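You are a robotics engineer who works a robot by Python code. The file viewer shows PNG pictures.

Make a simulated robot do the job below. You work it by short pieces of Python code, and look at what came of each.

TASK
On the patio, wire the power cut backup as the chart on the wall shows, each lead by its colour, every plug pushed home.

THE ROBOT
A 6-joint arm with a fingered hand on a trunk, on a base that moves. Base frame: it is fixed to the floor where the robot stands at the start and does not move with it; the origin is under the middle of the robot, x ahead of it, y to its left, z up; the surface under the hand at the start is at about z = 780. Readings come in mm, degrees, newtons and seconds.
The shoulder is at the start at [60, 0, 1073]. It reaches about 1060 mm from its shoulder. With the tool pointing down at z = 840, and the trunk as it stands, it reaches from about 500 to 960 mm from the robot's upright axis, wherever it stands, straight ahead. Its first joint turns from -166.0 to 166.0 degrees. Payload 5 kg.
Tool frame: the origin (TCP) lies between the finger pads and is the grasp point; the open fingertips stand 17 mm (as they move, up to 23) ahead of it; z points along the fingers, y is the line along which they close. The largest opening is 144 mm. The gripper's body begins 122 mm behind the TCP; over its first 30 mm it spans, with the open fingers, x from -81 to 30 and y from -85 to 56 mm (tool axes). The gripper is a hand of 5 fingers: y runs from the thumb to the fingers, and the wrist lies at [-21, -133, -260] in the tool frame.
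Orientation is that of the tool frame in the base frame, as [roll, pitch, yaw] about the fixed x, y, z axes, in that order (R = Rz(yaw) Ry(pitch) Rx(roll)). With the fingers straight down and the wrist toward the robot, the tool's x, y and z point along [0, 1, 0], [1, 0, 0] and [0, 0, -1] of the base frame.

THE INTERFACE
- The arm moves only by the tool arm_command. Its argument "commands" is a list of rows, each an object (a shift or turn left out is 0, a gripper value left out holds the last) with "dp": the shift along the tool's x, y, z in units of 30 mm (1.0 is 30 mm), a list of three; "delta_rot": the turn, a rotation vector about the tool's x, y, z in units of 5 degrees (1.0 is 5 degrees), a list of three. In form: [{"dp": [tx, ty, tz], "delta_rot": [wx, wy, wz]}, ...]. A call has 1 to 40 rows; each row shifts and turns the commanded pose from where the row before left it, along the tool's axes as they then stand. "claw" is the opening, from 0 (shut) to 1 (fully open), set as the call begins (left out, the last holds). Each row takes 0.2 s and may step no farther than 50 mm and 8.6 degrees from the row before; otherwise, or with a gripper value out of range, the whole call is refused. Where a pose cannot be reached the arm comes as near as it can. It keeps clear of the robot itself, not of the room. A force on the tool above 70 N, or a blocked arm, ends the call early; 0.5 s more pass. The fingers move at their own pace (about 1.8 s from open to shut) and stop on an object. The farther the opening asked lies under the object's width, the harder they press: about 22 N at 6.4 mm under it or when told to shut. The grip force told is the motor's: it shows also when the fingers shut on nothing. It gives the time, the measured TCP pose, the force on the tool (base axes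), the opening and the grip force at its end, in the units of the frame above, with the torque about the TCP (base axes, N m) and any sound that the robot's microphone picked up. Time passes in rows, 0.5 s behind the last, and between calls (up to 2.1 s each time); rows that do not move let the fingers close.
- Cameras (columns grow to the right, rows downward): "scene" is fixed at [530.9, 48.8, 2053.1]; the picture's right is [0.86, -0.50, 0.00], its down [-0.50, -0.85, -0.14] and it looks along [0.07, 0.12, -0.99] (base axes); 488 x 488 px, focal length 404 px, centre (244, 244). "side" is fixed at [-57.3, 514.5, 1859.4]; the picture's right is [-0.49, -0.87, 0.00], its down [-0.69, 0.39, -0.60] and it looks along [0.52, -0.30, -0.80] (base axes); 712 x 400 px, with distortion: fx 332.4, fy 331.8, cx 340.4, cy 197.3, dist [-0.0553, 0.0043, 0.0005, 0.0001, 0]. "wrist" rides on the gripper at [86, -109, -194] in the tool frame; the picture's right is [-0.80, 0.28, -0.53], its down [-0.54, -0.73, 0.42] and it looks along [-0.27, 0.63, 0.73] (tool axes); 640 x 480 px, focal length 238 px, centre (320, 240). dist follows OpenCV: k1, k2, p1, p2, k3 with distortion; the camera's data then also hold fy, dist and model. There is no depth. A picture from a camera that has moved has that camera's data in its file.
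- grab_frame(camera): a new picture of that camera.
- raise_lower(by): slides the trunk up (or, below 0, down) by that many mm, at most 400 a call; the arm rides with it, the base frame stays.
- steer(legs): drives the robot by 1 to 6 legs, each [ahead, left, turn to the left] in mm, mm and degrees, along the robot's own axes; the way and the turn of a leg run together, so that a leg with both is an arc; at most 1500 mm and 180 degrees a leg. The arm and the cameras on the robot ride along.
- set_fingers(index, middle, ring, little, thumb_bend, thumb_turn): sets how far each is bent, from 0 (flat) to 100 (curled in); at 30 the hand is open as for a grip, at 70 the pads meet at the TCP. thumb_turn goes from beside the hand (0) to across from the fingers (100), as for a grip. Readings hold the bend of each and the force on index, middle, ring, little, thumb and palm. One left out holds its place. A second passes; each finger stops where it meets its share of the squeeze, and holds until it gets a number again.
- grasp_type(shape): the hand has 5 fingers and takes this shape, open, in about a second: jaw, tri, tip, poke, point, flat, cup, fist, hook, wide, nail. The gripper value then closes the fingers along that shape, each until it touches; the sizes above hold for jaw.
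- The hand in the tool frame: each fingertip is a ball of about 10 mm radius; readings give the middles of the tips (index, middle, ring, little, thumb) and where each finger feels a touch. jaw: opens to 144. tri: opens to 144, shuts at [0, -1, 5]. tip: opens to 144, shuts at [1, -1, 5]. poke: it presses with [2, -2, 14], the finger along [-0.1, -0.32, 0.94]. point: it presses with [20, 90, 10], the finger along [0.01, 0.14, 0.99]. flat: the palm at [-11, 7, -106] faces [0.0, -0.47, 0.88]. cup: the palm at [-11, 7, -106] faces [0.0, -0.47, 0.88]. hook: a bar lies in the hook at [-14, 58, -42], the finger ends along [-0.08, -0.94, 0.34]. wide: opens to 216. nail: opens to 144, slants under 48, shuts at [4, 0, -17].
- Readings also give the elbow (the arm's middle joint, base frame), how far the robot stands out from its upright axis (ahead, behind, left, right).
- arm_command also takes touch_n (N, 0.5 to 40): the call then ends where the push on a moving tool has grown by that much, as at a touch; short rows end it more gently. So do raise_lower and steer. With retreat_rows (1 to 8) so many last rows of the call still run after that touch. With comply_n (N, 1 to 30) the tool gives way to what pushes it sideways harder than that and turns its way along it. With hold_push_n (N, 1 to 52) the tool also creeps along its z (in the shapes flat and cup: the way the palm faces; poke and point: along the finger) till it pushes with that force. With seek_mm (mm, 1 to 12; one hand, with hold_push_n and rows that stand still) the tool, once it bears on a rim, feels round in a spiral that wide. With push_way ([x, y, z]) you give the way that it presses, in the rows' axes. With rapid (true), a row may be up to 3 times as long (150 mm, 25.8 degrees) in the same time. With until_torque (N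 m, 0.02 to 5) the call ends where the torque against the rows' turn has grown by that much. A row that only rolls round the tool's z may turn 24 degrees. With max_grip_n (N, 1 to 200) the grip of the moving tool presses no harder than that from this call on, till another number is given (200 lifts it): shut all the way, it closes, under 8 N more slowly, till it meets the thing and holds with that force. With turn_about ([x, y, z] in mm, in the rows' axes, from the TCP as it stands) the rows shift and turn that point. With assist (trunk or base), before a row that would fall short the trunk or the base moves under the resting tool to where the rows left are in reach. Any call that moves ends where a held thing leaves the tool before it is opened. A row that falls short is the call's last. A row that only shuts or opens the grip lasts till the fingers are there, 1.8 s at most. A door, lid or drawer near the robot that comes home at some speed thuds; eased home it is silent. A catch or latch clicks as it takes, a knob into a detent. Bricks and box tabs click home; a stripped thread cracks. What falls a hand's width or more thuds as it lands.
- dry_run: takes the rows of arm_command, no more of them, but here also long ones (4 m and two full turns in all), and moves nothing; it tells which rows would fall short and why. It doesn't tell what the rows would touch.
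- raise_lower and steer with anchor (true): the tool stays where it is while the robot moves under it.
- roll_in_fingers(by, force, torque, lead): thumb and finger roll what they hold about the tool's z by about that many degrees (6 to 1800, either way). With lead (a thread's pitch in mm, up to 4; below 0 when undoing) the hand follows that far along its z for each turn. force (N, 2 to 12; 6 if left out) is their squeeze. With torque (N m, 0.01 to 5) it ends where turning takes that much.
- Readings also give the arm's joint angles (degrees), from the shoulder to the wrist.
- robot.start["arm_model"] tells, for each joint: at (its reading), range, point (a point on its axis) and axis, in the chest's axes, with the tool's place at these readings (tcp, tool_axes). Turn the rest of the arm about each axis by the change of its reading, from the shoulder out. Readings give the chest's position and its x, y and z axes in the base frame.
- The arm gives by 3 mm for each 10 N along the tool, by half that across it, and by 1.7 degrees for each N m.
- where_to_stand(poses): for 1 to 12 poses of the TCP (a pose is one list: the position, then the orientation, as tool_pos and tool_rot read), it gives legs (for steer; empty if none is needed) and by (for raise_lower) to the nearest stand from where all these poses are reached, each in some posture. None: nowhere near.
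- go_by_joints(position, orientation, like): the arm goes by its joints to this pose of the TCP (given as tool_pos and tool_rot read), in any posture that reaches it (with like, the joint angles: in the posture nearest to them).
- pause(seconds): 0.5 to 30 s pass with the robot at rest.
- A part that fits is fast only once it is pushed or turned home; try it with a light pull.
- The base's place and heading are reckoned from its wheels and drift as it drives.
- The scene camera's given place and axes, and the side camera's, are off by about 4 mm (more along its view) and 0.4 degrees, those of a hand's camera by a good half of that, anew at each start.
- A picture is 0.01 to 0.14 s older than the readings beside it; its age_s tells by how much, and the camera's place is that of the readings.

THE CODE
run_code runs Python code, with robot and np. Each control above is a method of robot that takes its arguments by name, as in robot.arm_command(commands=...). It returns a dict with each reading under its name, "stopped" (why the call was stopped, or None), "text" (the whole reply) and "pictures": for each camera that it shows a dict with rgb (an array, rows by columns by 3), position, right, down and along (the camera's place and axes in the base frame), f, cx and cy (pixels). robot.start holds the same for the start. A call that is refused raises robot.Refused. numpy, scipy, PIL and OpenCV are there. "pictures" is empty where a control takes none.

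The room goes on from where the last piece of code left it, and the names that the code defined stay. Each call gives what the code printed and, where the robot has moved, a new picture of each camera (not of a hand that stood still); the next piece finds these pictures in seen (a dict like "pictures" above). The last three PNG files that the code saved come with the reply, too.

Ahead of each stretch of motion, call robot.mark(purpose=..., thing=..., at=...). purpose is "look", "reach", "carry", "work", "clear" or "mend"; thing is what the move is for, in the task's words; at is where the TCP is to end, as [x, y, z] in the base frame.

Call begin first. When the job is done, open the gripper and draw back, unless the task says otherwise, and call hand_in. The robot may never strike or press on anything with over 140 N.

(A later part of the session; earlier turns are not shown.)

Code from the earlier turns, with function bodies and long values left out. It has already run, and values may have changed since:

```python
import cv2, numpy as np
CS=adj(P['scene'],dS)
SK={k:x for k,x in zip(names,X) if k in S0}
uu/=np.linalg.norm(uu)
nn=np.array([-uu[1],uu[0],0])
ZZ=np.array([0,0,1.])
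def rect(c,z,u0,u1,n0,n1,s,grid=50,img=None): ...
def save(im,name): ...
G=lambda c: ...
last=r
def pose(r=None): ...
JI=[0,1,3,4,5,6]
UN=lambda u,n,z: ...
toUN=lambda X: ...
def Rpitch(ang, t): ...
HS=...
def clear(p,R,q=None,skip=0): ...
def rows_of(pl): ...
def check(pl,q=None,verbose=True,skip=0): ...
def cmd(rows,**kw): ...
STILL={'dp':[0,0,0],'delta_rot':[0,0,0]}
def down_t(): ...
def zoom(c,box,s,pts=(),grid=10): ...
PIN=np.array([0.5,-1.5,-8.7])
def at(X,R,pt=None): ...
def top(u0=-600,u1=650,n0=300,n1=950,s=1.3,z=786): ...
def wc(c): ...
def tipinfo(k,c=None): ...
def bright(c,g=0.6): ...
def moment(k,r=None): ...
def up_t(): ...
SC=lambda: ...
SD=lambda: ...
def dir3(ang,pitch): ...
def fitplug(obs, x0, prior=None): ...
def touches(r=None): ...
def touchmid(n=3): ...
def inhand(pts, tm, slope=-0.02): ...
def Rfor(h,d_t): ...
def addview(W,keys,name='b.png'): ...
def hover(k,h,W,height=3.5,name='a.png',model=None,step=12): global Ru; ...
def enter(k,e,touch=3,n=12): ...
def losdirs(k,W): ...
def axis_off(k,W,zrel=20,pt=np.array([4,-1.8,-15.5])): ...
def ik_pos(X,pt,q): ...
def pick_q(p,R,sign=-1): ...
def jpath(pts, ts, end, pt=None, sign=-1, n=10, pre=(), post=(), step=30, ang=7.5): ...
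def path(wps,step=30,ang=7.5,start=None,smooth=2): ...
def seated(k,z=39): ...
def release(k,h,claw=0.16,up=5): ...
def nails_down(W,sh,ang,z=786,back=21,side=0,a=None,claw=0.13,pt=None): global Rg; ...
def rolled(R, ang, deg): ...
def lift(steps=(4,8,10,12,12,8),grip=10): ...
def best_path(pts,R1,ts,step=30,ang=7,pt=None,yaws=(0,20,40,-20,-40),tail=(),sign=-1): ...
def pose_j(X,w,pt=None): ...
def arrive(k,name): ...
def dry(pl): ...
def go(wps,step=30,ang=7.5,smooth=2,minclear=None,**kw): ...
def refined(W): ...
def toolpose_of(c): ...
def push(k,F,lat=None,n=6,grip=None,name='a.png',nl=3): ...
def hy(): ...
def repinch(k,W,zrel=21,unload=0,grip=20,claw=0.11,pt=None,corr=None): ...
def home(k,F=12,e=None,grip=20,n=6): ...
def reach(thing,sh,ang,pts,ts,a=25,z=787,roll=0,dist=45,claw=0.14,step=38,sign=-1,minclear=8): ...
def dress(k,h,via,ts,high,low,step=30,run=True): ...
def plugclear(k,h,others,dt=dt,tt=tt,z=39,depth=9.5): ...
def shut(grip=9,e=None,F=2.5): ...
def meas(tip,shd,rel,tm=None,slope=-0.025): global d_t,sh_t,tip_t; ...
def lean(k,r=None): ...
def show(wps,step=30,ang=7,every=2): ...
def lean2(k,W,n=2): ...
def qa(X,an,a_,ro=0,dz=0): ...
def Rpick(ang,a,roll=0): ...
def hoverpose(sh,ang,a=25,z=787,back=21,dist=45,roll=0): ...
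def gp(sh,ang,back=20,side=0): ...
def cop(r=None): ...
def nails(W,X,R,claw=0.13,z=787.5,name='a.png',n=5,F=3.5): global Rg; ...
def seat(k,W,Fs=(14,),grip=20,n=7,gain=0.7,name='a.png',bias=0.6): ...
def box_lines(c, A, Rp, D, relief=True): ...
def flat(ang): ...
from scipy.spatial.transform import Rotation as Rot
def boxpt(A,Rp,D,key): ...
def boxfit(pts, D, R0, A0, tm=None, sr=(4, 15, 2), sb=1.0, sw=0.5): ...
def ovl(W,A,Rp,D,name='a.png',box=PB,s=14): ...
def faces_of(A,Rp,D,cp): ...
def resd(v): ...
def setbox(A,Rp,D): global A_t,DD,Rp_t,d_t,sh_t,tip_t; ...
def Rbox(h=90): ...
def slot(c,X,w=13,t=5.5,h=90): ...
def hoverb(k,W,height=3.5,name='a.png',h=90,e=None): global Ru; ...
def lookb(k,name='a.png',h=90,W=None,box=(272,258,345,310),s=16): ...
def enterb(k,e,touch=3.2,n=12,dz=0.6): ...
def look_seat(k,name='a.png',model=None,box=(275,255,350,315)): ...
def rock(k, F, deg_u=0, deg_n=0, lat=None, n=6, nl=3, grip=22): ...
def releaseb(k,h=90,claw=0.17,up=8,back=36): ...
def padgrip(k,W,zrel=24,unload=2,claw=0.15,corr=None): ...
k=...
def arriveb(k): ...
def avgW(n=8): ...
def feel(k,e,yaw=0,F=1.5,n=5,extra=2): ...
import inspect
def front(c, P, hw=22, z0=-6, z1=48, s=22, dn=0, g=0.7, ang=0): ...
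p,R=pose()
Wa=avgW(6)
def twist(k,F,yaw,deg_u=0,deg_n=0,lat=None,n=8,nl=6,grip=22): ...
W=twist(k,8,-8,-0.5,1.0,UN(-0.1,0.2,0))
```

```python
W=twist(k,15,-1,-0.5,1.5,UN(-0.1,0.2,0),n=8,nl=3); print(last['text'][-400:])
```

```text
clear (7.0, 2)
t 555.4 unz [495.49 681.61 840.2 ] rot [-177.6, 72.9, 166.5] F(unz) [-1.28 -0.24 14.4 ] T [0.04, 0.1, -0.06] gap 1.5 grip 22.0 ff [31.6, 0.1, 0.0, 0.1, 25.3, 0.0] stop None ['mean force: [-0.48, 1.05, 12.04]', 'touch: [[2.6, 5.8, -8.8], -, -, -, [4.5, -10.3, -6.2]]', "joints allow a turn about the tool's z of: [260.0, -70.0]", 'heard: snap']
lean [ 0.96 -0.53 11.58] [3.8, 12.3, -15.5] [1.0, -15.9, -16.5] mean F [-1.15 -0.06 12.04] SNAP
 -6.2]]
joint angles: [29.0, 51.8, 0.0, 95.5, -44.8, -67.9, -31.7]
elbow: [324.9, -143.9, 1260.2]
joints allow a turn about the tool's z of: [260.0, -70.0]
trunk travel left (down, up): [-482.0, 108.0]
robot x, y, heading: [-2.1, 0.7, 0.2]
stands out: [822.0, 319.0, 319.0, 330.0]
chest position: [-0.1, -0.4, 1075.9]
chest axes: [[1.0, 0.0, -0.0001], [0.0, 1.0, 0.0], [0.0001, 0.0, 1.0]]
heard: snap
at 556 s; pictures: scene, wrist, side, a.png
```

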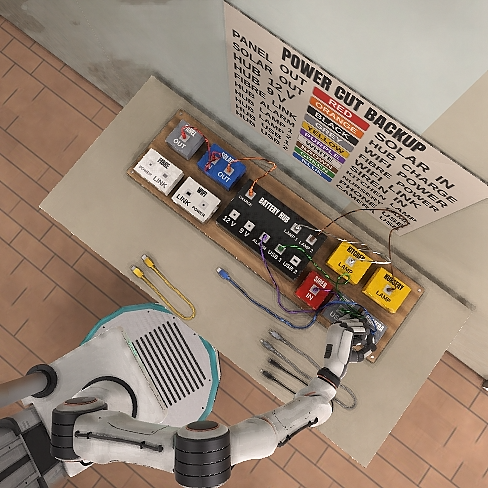

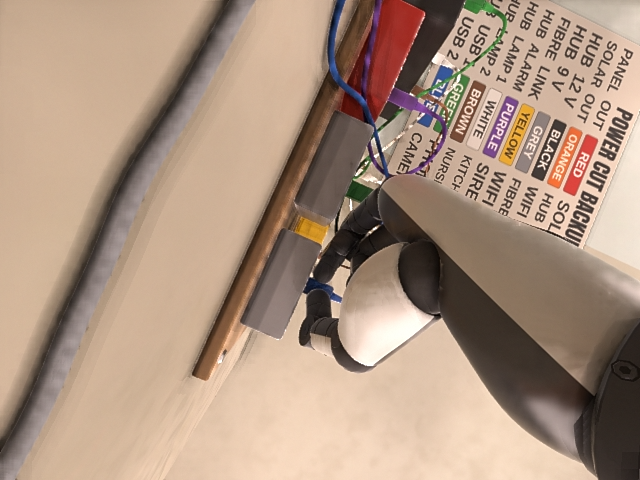

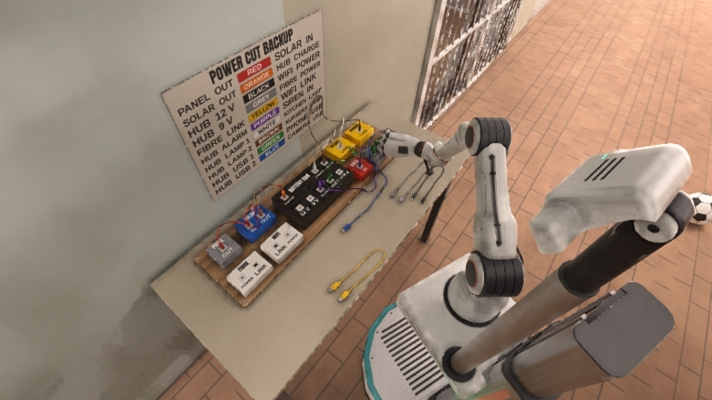

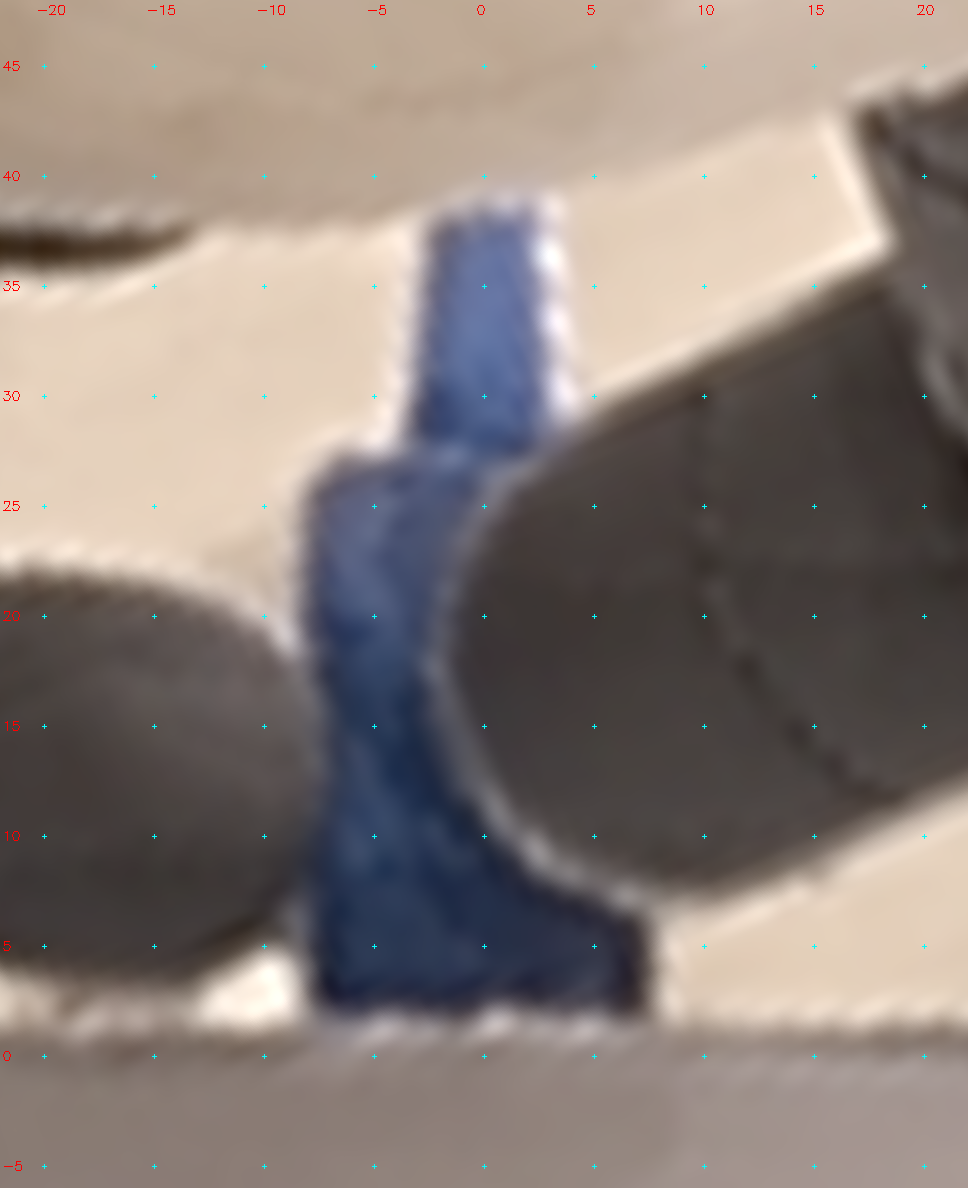

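```python
W=releaseb(k,52,0.19,14,44)
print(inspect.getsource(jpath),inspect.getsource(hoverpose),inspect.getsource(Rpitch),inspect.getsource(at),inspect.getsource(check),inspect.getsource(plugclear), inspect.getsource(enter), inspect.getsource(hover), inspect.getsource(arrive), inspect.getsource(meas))
save(top(-50,550,400,800,2.5),'b.png')
save(rect(CS,786,-10,110,500,590,10,grid=10,img=np.mean([G('scene')['rgb'] for i in range(8)],0).astype(np.uint8)),'c.png')
```

```text
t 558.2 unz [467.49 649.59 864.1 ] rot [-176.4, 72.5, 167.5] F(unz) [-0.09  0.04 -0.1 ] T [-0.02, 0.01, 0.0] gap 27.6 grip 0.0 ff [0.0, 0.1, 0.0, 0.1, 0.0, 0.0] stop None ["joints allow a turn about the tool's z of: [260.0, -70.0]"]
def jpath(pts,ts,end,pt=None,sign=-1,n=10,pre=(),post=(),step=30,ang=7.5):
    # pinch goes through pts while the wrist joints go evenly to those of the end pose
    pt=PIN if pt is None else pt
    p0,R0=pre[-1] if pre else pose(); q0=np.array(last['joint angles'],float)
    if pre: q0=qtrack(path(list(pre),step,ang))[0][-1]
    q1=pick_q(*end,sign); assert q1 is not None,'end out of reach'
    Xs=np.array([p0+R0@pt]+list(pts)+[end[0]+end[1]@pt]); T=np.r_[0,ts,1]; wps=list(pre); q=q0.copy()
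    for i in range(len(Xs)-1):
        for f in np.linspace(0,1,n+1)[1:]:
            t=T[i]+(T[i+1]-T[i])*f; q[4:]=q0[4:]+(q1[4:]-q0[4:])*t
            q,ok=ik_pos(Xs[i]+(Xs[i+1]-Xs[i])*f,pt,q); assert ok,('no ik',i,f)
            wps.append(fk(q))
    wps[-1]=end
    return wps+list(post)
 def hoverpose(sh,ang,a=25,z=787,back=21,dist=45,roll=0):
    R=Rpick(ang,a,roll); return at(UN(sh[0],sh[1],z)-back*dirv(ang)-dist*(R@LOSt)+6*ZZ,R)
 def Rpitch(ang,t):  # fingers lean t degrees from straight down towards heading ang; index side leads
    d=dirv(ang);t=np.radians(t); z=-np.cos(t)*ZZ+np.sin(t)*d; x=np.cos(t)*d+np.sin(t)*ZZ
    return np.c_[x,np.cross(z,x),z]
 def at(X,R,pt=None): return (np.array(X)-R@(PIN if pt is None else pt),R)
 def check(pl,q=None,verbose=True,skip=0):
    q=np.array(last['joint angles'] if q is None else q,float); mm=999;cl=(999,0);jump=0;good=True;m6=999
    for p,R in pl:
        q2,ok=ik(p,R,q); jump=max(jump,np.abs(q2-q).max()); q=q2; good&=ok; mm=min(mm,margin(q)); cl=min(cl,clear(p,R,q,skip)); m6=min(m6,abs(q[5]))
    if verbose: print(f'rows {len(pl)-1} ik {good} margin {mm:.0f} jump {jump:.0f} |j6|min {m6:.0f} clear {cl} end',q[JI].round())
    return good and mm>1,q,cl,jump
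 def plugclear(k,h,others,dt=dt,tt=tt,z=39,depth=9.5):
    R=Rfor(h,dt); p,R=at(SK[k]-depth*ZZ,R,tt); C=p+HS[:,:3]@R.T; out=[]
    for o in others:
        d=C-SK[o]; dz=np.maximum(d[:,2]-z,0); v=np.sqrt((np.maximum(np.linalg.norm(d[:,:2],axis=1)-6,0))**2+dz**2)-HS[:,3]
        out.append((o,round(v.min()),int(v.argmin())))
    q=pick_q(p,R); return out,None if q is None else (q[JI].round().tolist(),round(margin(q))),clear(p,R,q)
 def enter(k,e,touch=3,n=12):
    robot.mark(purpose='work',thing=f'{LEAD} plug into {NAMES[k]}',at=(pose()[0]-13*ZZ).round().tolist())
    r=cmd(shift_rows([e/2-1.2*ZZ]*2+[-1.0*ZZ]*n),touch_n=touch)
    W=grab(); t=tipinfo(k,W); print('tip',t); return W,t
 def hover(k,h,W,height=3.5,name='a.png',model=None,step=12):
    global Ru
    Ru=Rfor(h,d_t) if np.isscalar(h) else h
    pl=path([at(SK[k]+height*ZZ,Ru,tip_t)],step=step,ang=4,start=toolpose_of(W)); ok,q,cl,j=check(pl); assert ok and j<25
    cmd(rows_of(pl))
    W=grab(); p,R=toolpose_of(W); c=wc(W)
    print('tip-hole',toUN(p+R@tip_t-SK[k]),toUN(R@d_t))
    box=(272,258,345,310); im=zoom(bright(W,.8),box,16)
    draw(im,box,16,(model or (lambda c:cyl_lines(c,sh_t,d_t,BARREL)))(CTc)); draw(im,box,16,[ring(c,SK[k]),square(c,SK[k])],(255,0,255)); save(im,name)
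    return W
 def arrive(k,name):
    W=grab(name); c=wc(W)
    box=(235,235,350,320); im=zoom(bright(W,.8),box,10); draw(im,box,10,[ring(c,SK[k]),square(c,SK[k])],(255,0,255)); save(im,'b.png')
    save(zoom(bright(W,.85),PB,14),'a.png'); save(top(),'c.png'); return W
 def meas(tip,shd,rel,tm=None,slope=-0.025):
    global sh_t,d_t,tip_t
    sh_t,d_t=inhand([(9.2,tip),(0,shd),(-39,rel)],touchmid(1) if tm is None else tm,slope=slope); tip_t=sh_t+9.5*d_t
at 558 s; pictures: scene, wrist, side, a.png, b.png, c.png
```

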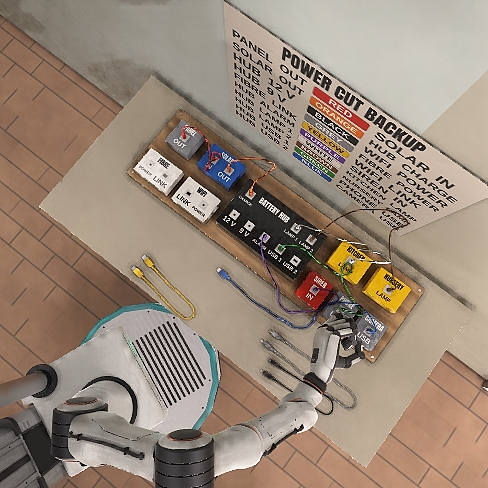

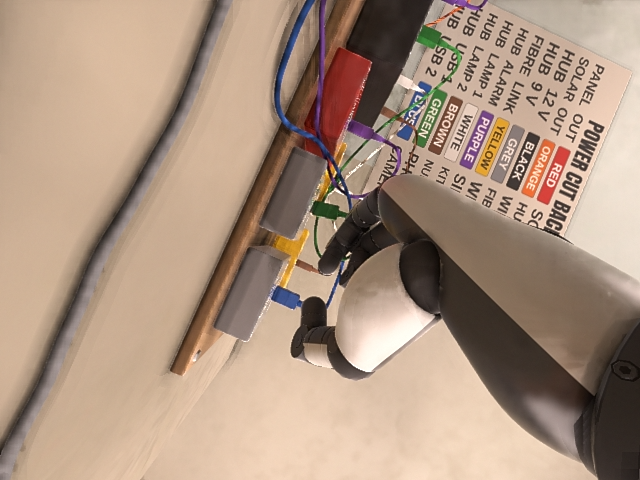

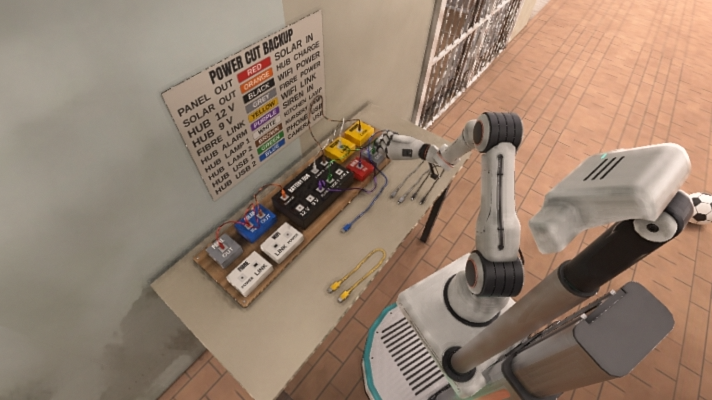

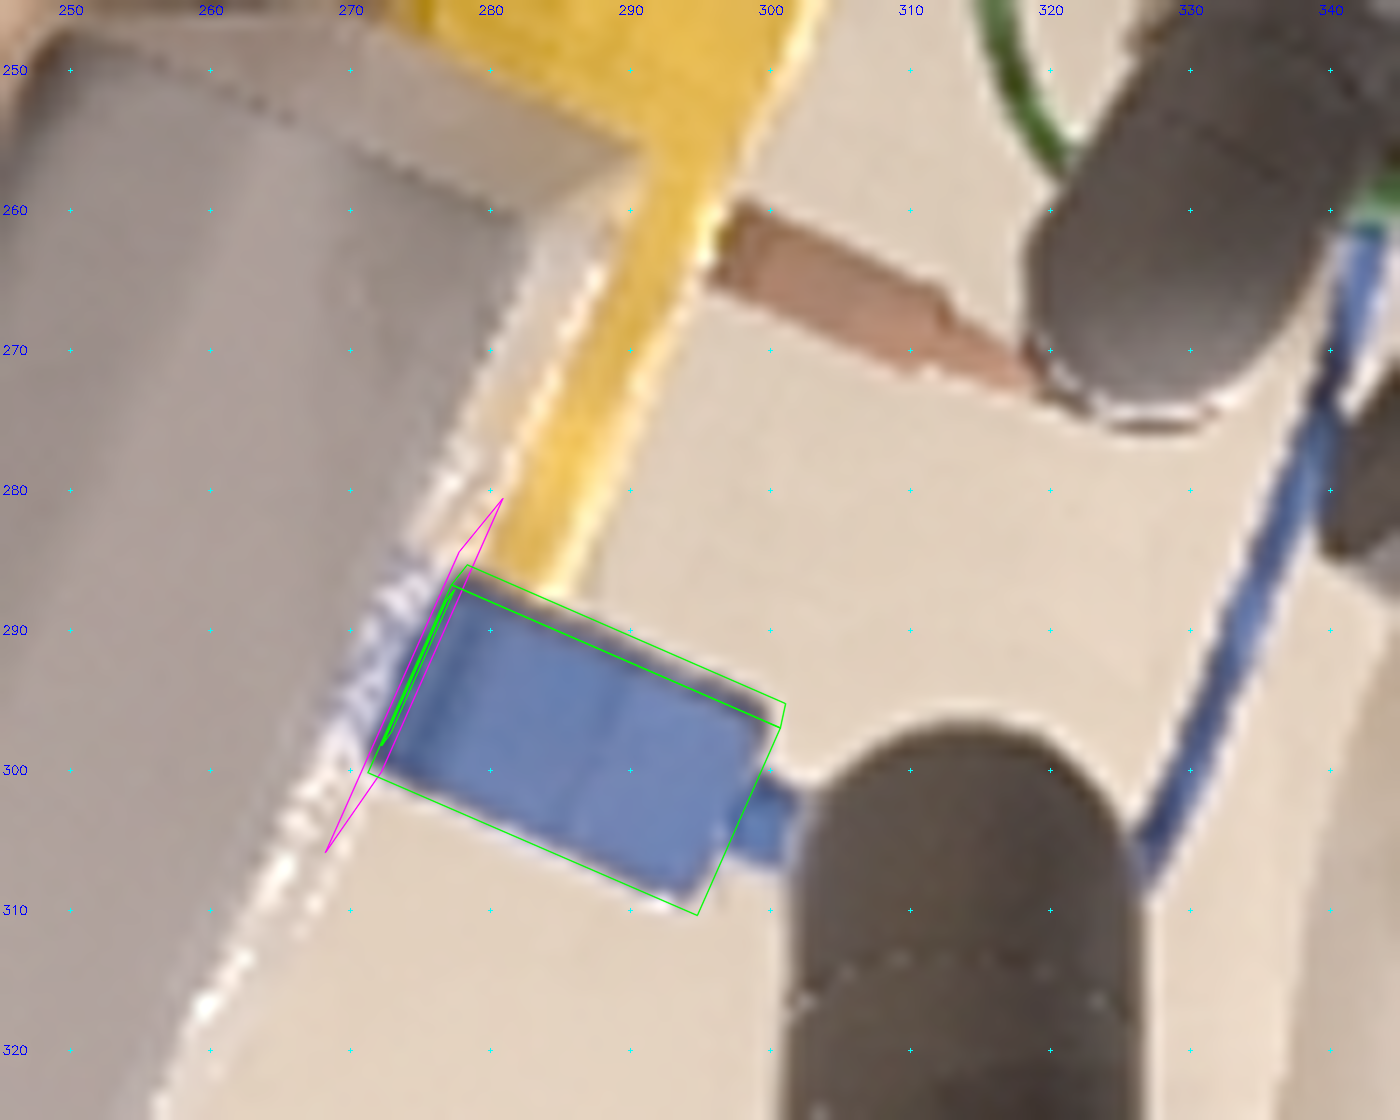

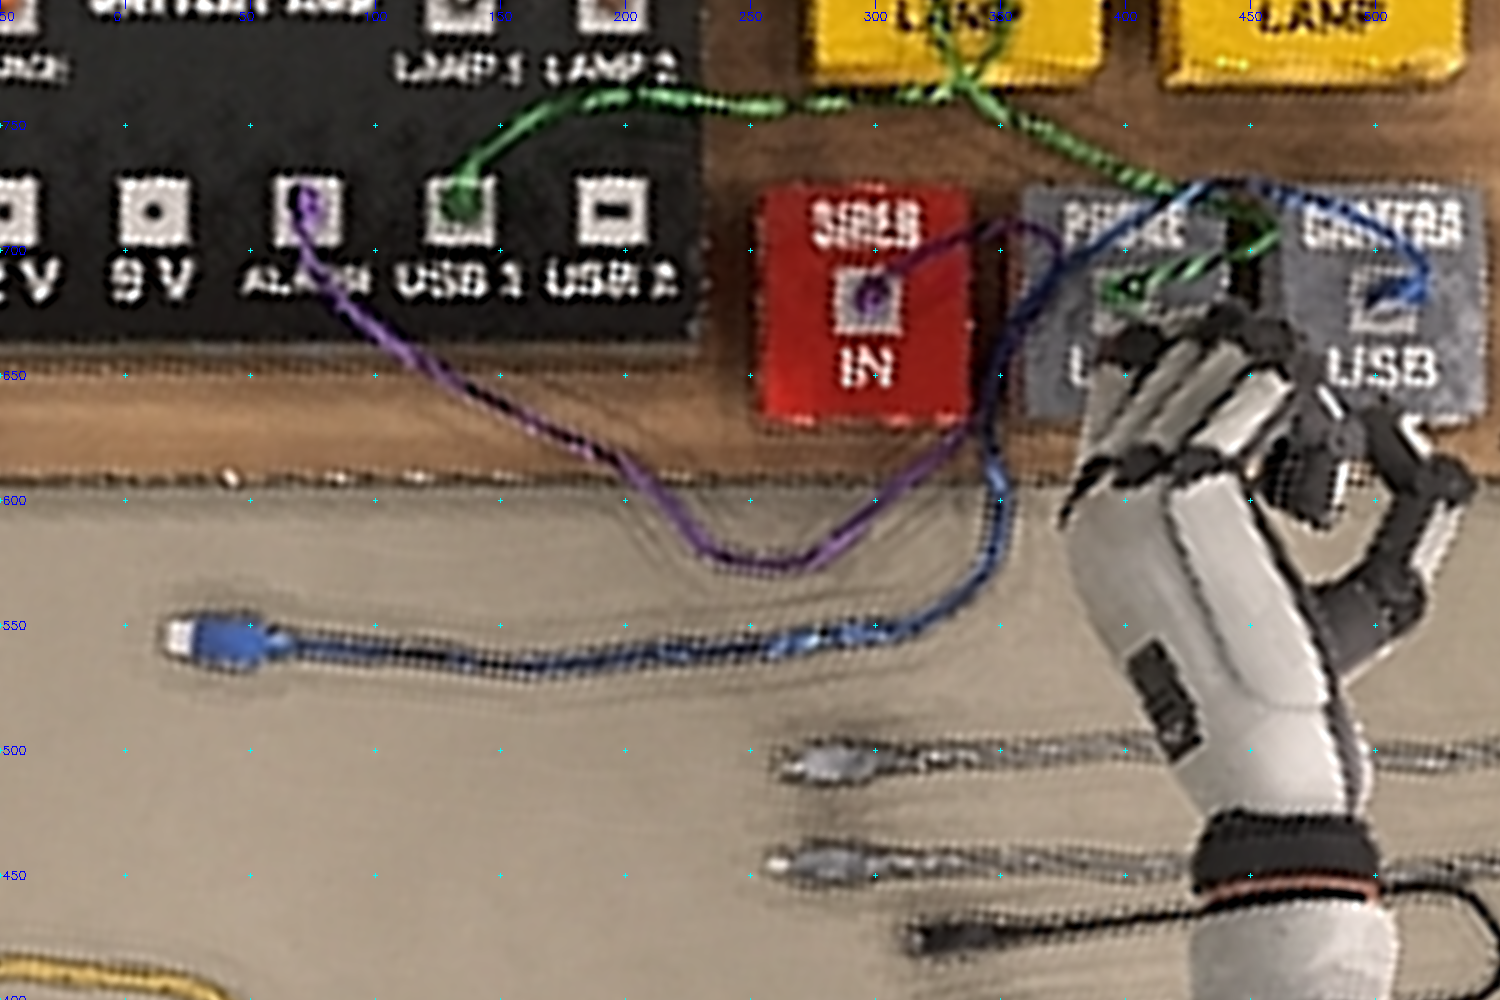

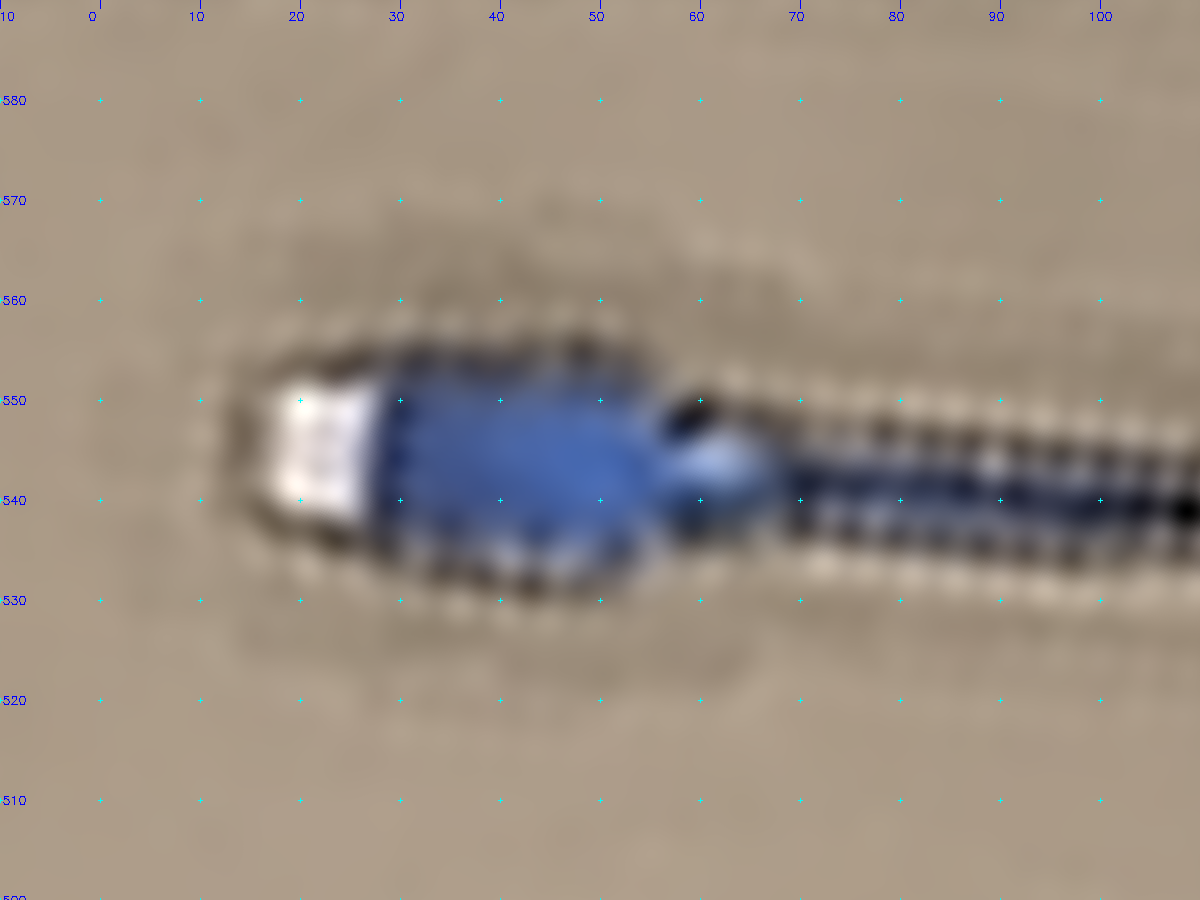

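```python
sh=(27,544.5); ang=176
print(qa(UN(48,543,787),176,22,3.5),qa(UN(48,543,787),176,18,3.5))
end=hoverpose(sh,ang,22,787,roll=3.5)
print(toUN(end[0]+end[1]@PIN))
wps=jpath([UN(425,590,900),UN(230,540,895)],[0.12,0.65],end)
show(wps,38,8,1)
```

```text
[-1.0, 25.0, 136.0, -51.0, -38.0, 65.0] [-3.0, 23.0, 137.0, -46.0, -34.0, 59.0]
[ 44.49 520.14 831.59]
[463. 642. 866.] plug [ 0.08 -0.04 -1.  ] fingers 52 -17 [ 30.  44. 106. -44. -69. -34.] (15.2, 9)
[458. 634. 871.] plug [ 0.05 -0.05 -1.  ] fingers 52 -19 [ 30.  42. 108. -44. -69. -32.] (20.3, 2)
[445. 617. 883.] plug [-0.03 -0.07 -1.  ] fingers 51 -23 [ 30.  38. 112. -45. -67. -28.] (38.9, 2)
[423. 595. 896.] plug [-0.15 -0.09 -0.98] fingers 50 -28 [ 30.  32. 118. -46. -65. -21.] (64.0, 0)
[399. 583. 899.] plug [-0.28 -0.11 -0.95] fingers 51 -34 [ 29.  28. 122. -47. -63. -13.] (73.3, 0)
[375. 577. 899.] plug [-0.39 -0.12 -0.91] fingers 52 -39 [ 28.  26. 124. -48. -61.  -6.] (76.6, 0)
[348. 570. 898.] plug [-0.51 -0.13 -0.85] fingers 54 -45 [ 27.  23. 127. -49. -58.   2.] (80.4, 0)
[321. 563. 897.] plug [-0.62 -0.13 -0.77] fingers 57 -51 [ 25.  20. 129. -50. -56.  10.] (84.3, 0)
[297. 557. 897.] plug [-0.7  -0.13 -0.7 ] fingers 60 -56 [ 24.  18. 131. -51. -54.  17.] (87.8, 0)
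[269. 550. 896.] plug [-0.79 -0.11 -0.6 ] fingers 66 -61 [ 22.  15. 134. -53. -51.  25.] (91.8, 0)
[244. 544. 895.] plug [-0.85 -0.1  -0.51] fingers 73 -65 [ 20.  13. 136. -54. -49.  32.] (95.6, 0)
[212. 538. 888.] plug [-0.91 -0.08 -0.4 ] fingers 85 -69 [ 18.  12. 138. -55. -47.  40.] (91.5, 9)
[177. 534. 877.] plug [-0.95 -0.07 -0.3 ] fingers 101 -72 [ 15.  12. 139. -56. -44.  47.] (83.5, 9)
[147. 531. 867.] plug [-0.98 -0.07 -0.21] fingers 118 -73 [ 12.  12. 140. -57. -42.  53.] (76.9, 11)
[112. 527. 855.] plug [-0.99 -0.05 -0.11] fingers 138 -72 [  8.  13. 140. -58. -40.  60.] (69.1, 5)
[ 77. 524. 843.] plug [-1.   -0.03 -0.02] fingers 155 -71 [  4.  14. 140. -59. -38.  67.] (59.5, 1)
[ 54. 521. 835.] plug [-1.   -0.01  0.03] fingers 164 -69 [  2.  15. 140. -60. -37.  72.] (52.4, 1)
[ 44. 520. 832.] plug [-1.   -0.    0.05] fingers 167 -68 [  0.  15. 140. -60. -36.  74.] (49.3, 1)
rows 17 ik True margin 7 jump 8 |j6|min 36 clear (15.2, 9) end [  0.  15. 140. -60. -36.  74.]
at 558 s; pictures: none, as the robot has not moved
```

```python
W=reach('blue lead, free plug',sh,ang,[UN(425,590,900),UN(230,540,895)],[0.12,0.65],a=22,roll=3.5,claw=0.165)
save(zoom(bright(W,.85),(240,230,360,330),11),'b.png')
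```

```text
rows 17 ik True margin 7 jump 8 |j6|min 36 clear (15.2, 9) end [  0.  15. 140. -60. -36.  74.]
t 562.7 unz [ 43.73 521.72 822.  ] rot [176.3, -21.9, 109.0] F(unz) [0.52 0.76 0.5 ] T [-0.02, 0.02, 0.0] gap 23.9 grip 0.1 ff [0.0, 0.0, 0.1, 0.0, 0.1, 0.0] stop None ["joints allow a turn about the tool's z of: [30.0, -220.0]"]
at 563 s; pictures: scene, wrist, side, a.png, b.png
```

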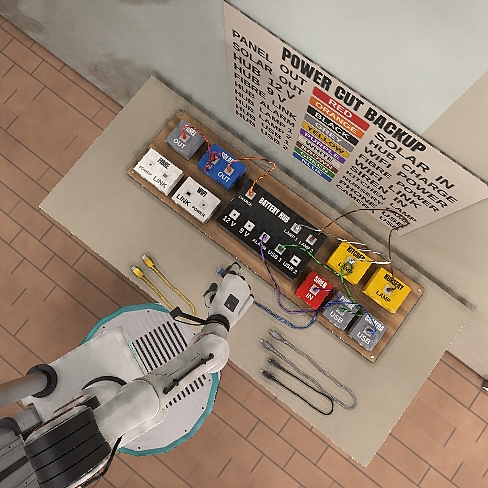

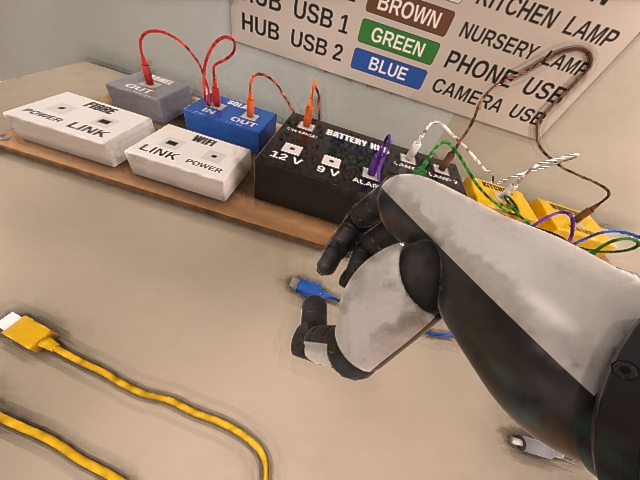

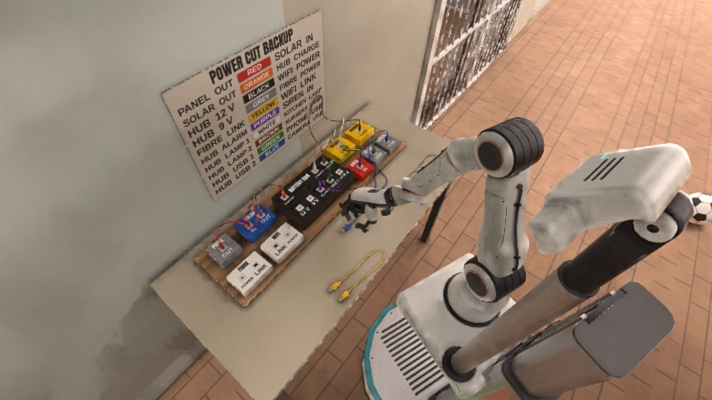

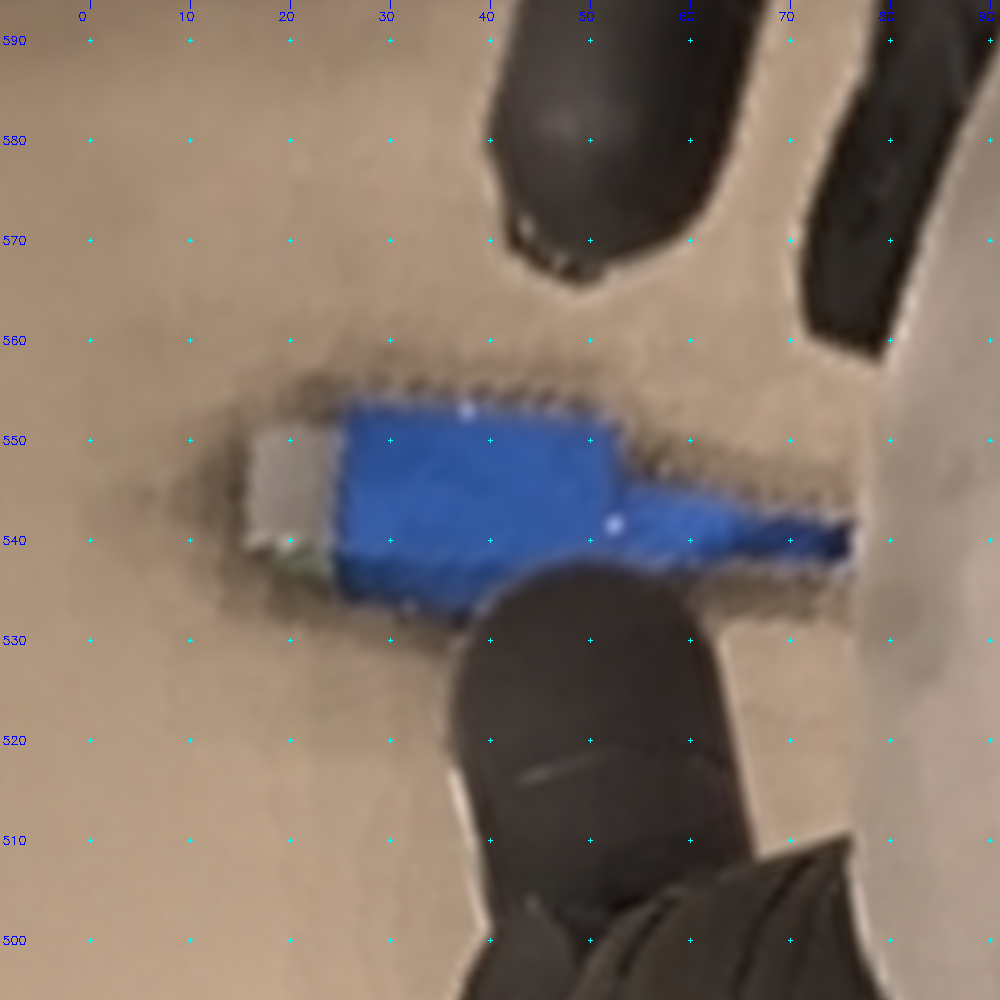

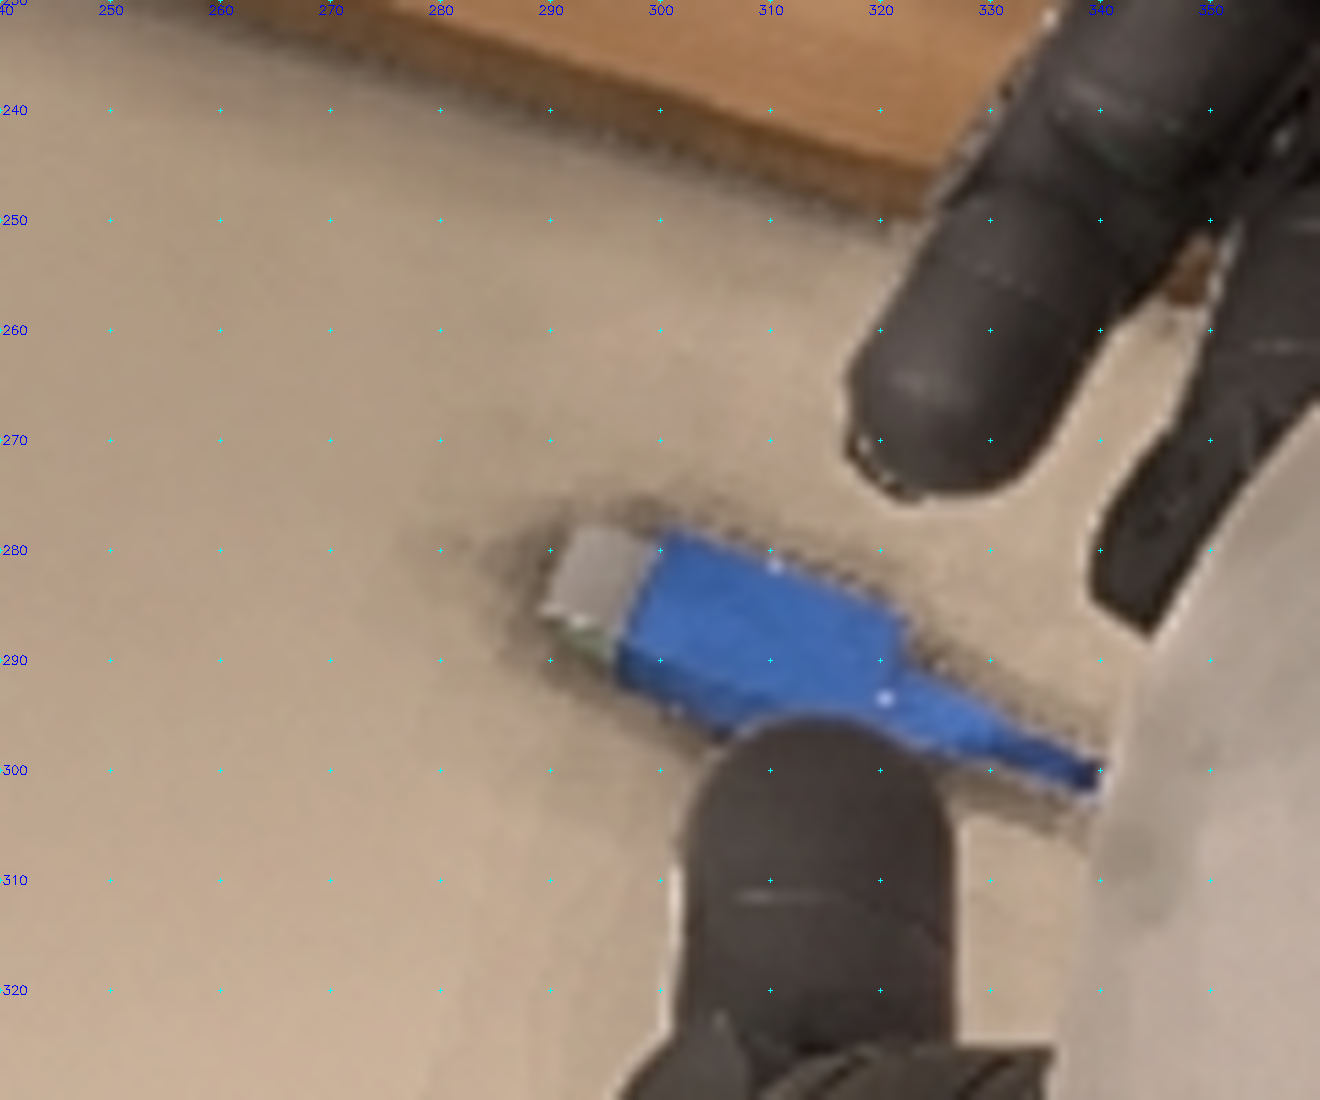

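```python
sh=(25.2,545.3); ang=176.6
W=nails(W,gp(sh,ang,19.5,0),Rpick(ang,22,3.5),claw=0.165,F=3)
```

```text
rows 6 ik True margin 7 jump 2 |j6|min 36 clear (5.2, 1) end [ -1.  25. 135. -51. -38.  66.]
t 564.3 unz [ 41.11 545.47 780.2 ] rot [176.4, -22.0, 109.6] F(unz) [ 0.41 -0.05  0.1 ] T [-0.01, -0.02, 0.0] gap 23.9 grip 0.1 ff [0.1, 0.0, 0.1, 0.1, 0.0, 0.1] stop None ["joints allow a turn about the tool's z of: [30.0, -220.0]"]
t 565.8 unz [ 41.6  545.06 776.8 ] rot [176.4, -22.0, 109.5] F(unz) [-0.56 -0.86  0.1 ] T [-0.02, 0.03, -0.02] gap 24.2 grip 0.0 ff [0.0, 0.1, 0.0, 0.0, 1.5, 0.1] stop None ['mean force: [-0.13, 0.09, -0.09]', 'touch: [-, -, -, -, [-4.7, -26.3, -7.7]]', "joints allow a turn about the tool's z of: [30.0, -220.0]"]
pin [ 44.7  543.34 784.39] cop (array([ -82., -347.,  -55.]), array([117., 192., 777.]))
at 566 s; pictures: scene, wrist, side, a.png
```

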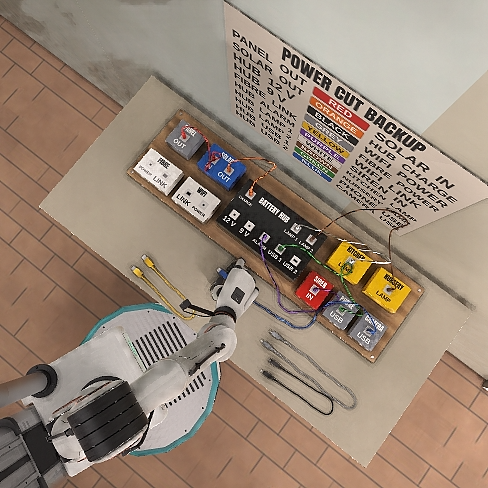

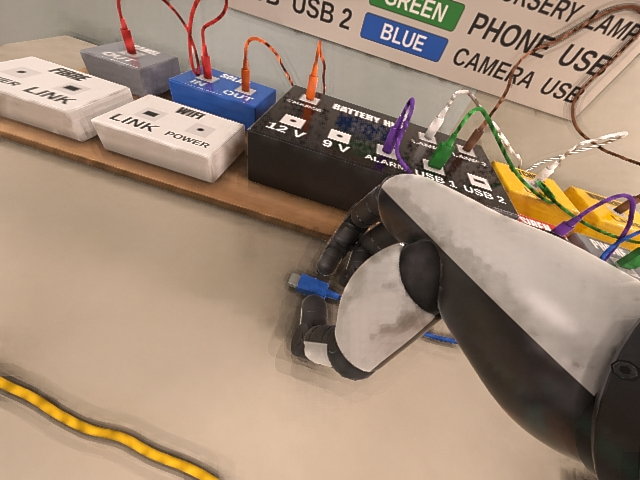

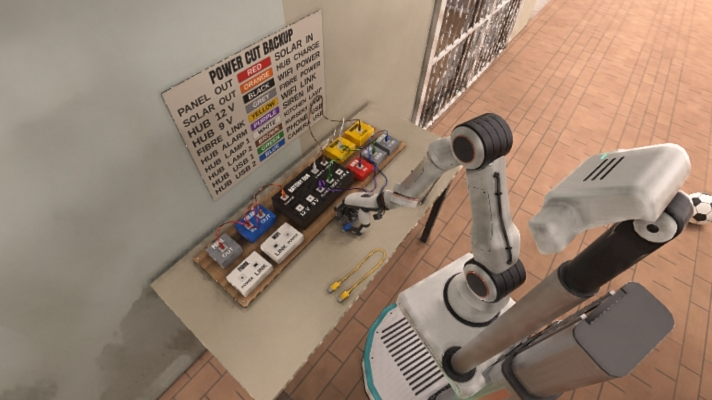

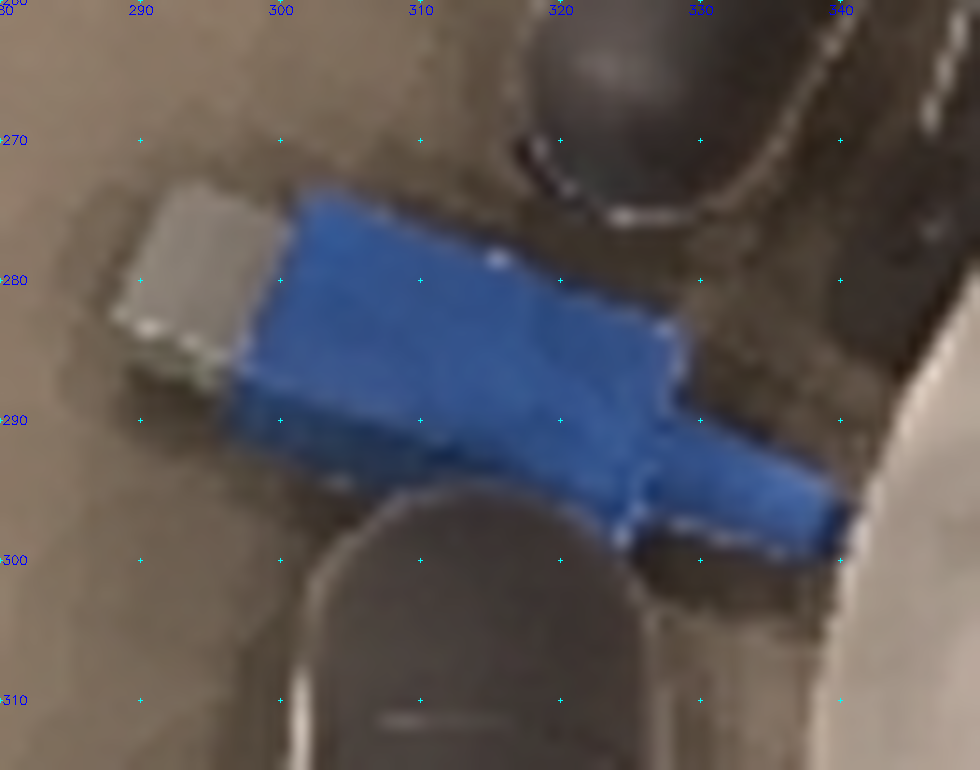

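```python
W=shut(9,UN(0,0.7,0),2.0)
t=touches()
if t and t[0] and t[4] and last['finger_gap']>6:
    robot.mark(purpose='carry',thing='blue plug to HUB USB 2',at=(SK['USB2']+55*ZZ).round().tolist())
    W=lift()
```

```text
t 568.1 unz [ 41.45 545.22 776.5 ] rot [176.4, -22.0, 109.5] F(unz) [ 0.82 -0.65  2.3 ] T [-0.01, 0.02, -0.04] gap 9.7 grip 8.8 ff [6.6, 0.1, 0.0, 0.0, 7.9, 0.0] stop None ['mean force: [-0.42, -0.89, 1.63]', 'touch: [[2.7, 6.9, -13.7], -, -, -, [0.6, -9.8, -11.4]]', "joints allow a turn about the tool's z of: [30.0, -220.0]"]
pin [ 44.12 543.08 784.65]
t 569.8 unz [ 42.71 545.69 828.3 ] rot [176.3, -22.0, 109.6] F(unz) [-0.11  0.26  0.  ] T [-0.01, 0.01, 0.05] gap 9.8 grip 4.2 ff [3.1, 0.0, 0.0, 0.1, 3.2, 0.0] stop None ['touch: [[2.4, 7.0, -12.5], -, -, -, [1.8, -9.2, -14.1]]', "joints allow a turn about the tool's z of: [250.0, -230.0]"]
at 570 s; pictures: scene, wrist, side, b.png, a.png
```

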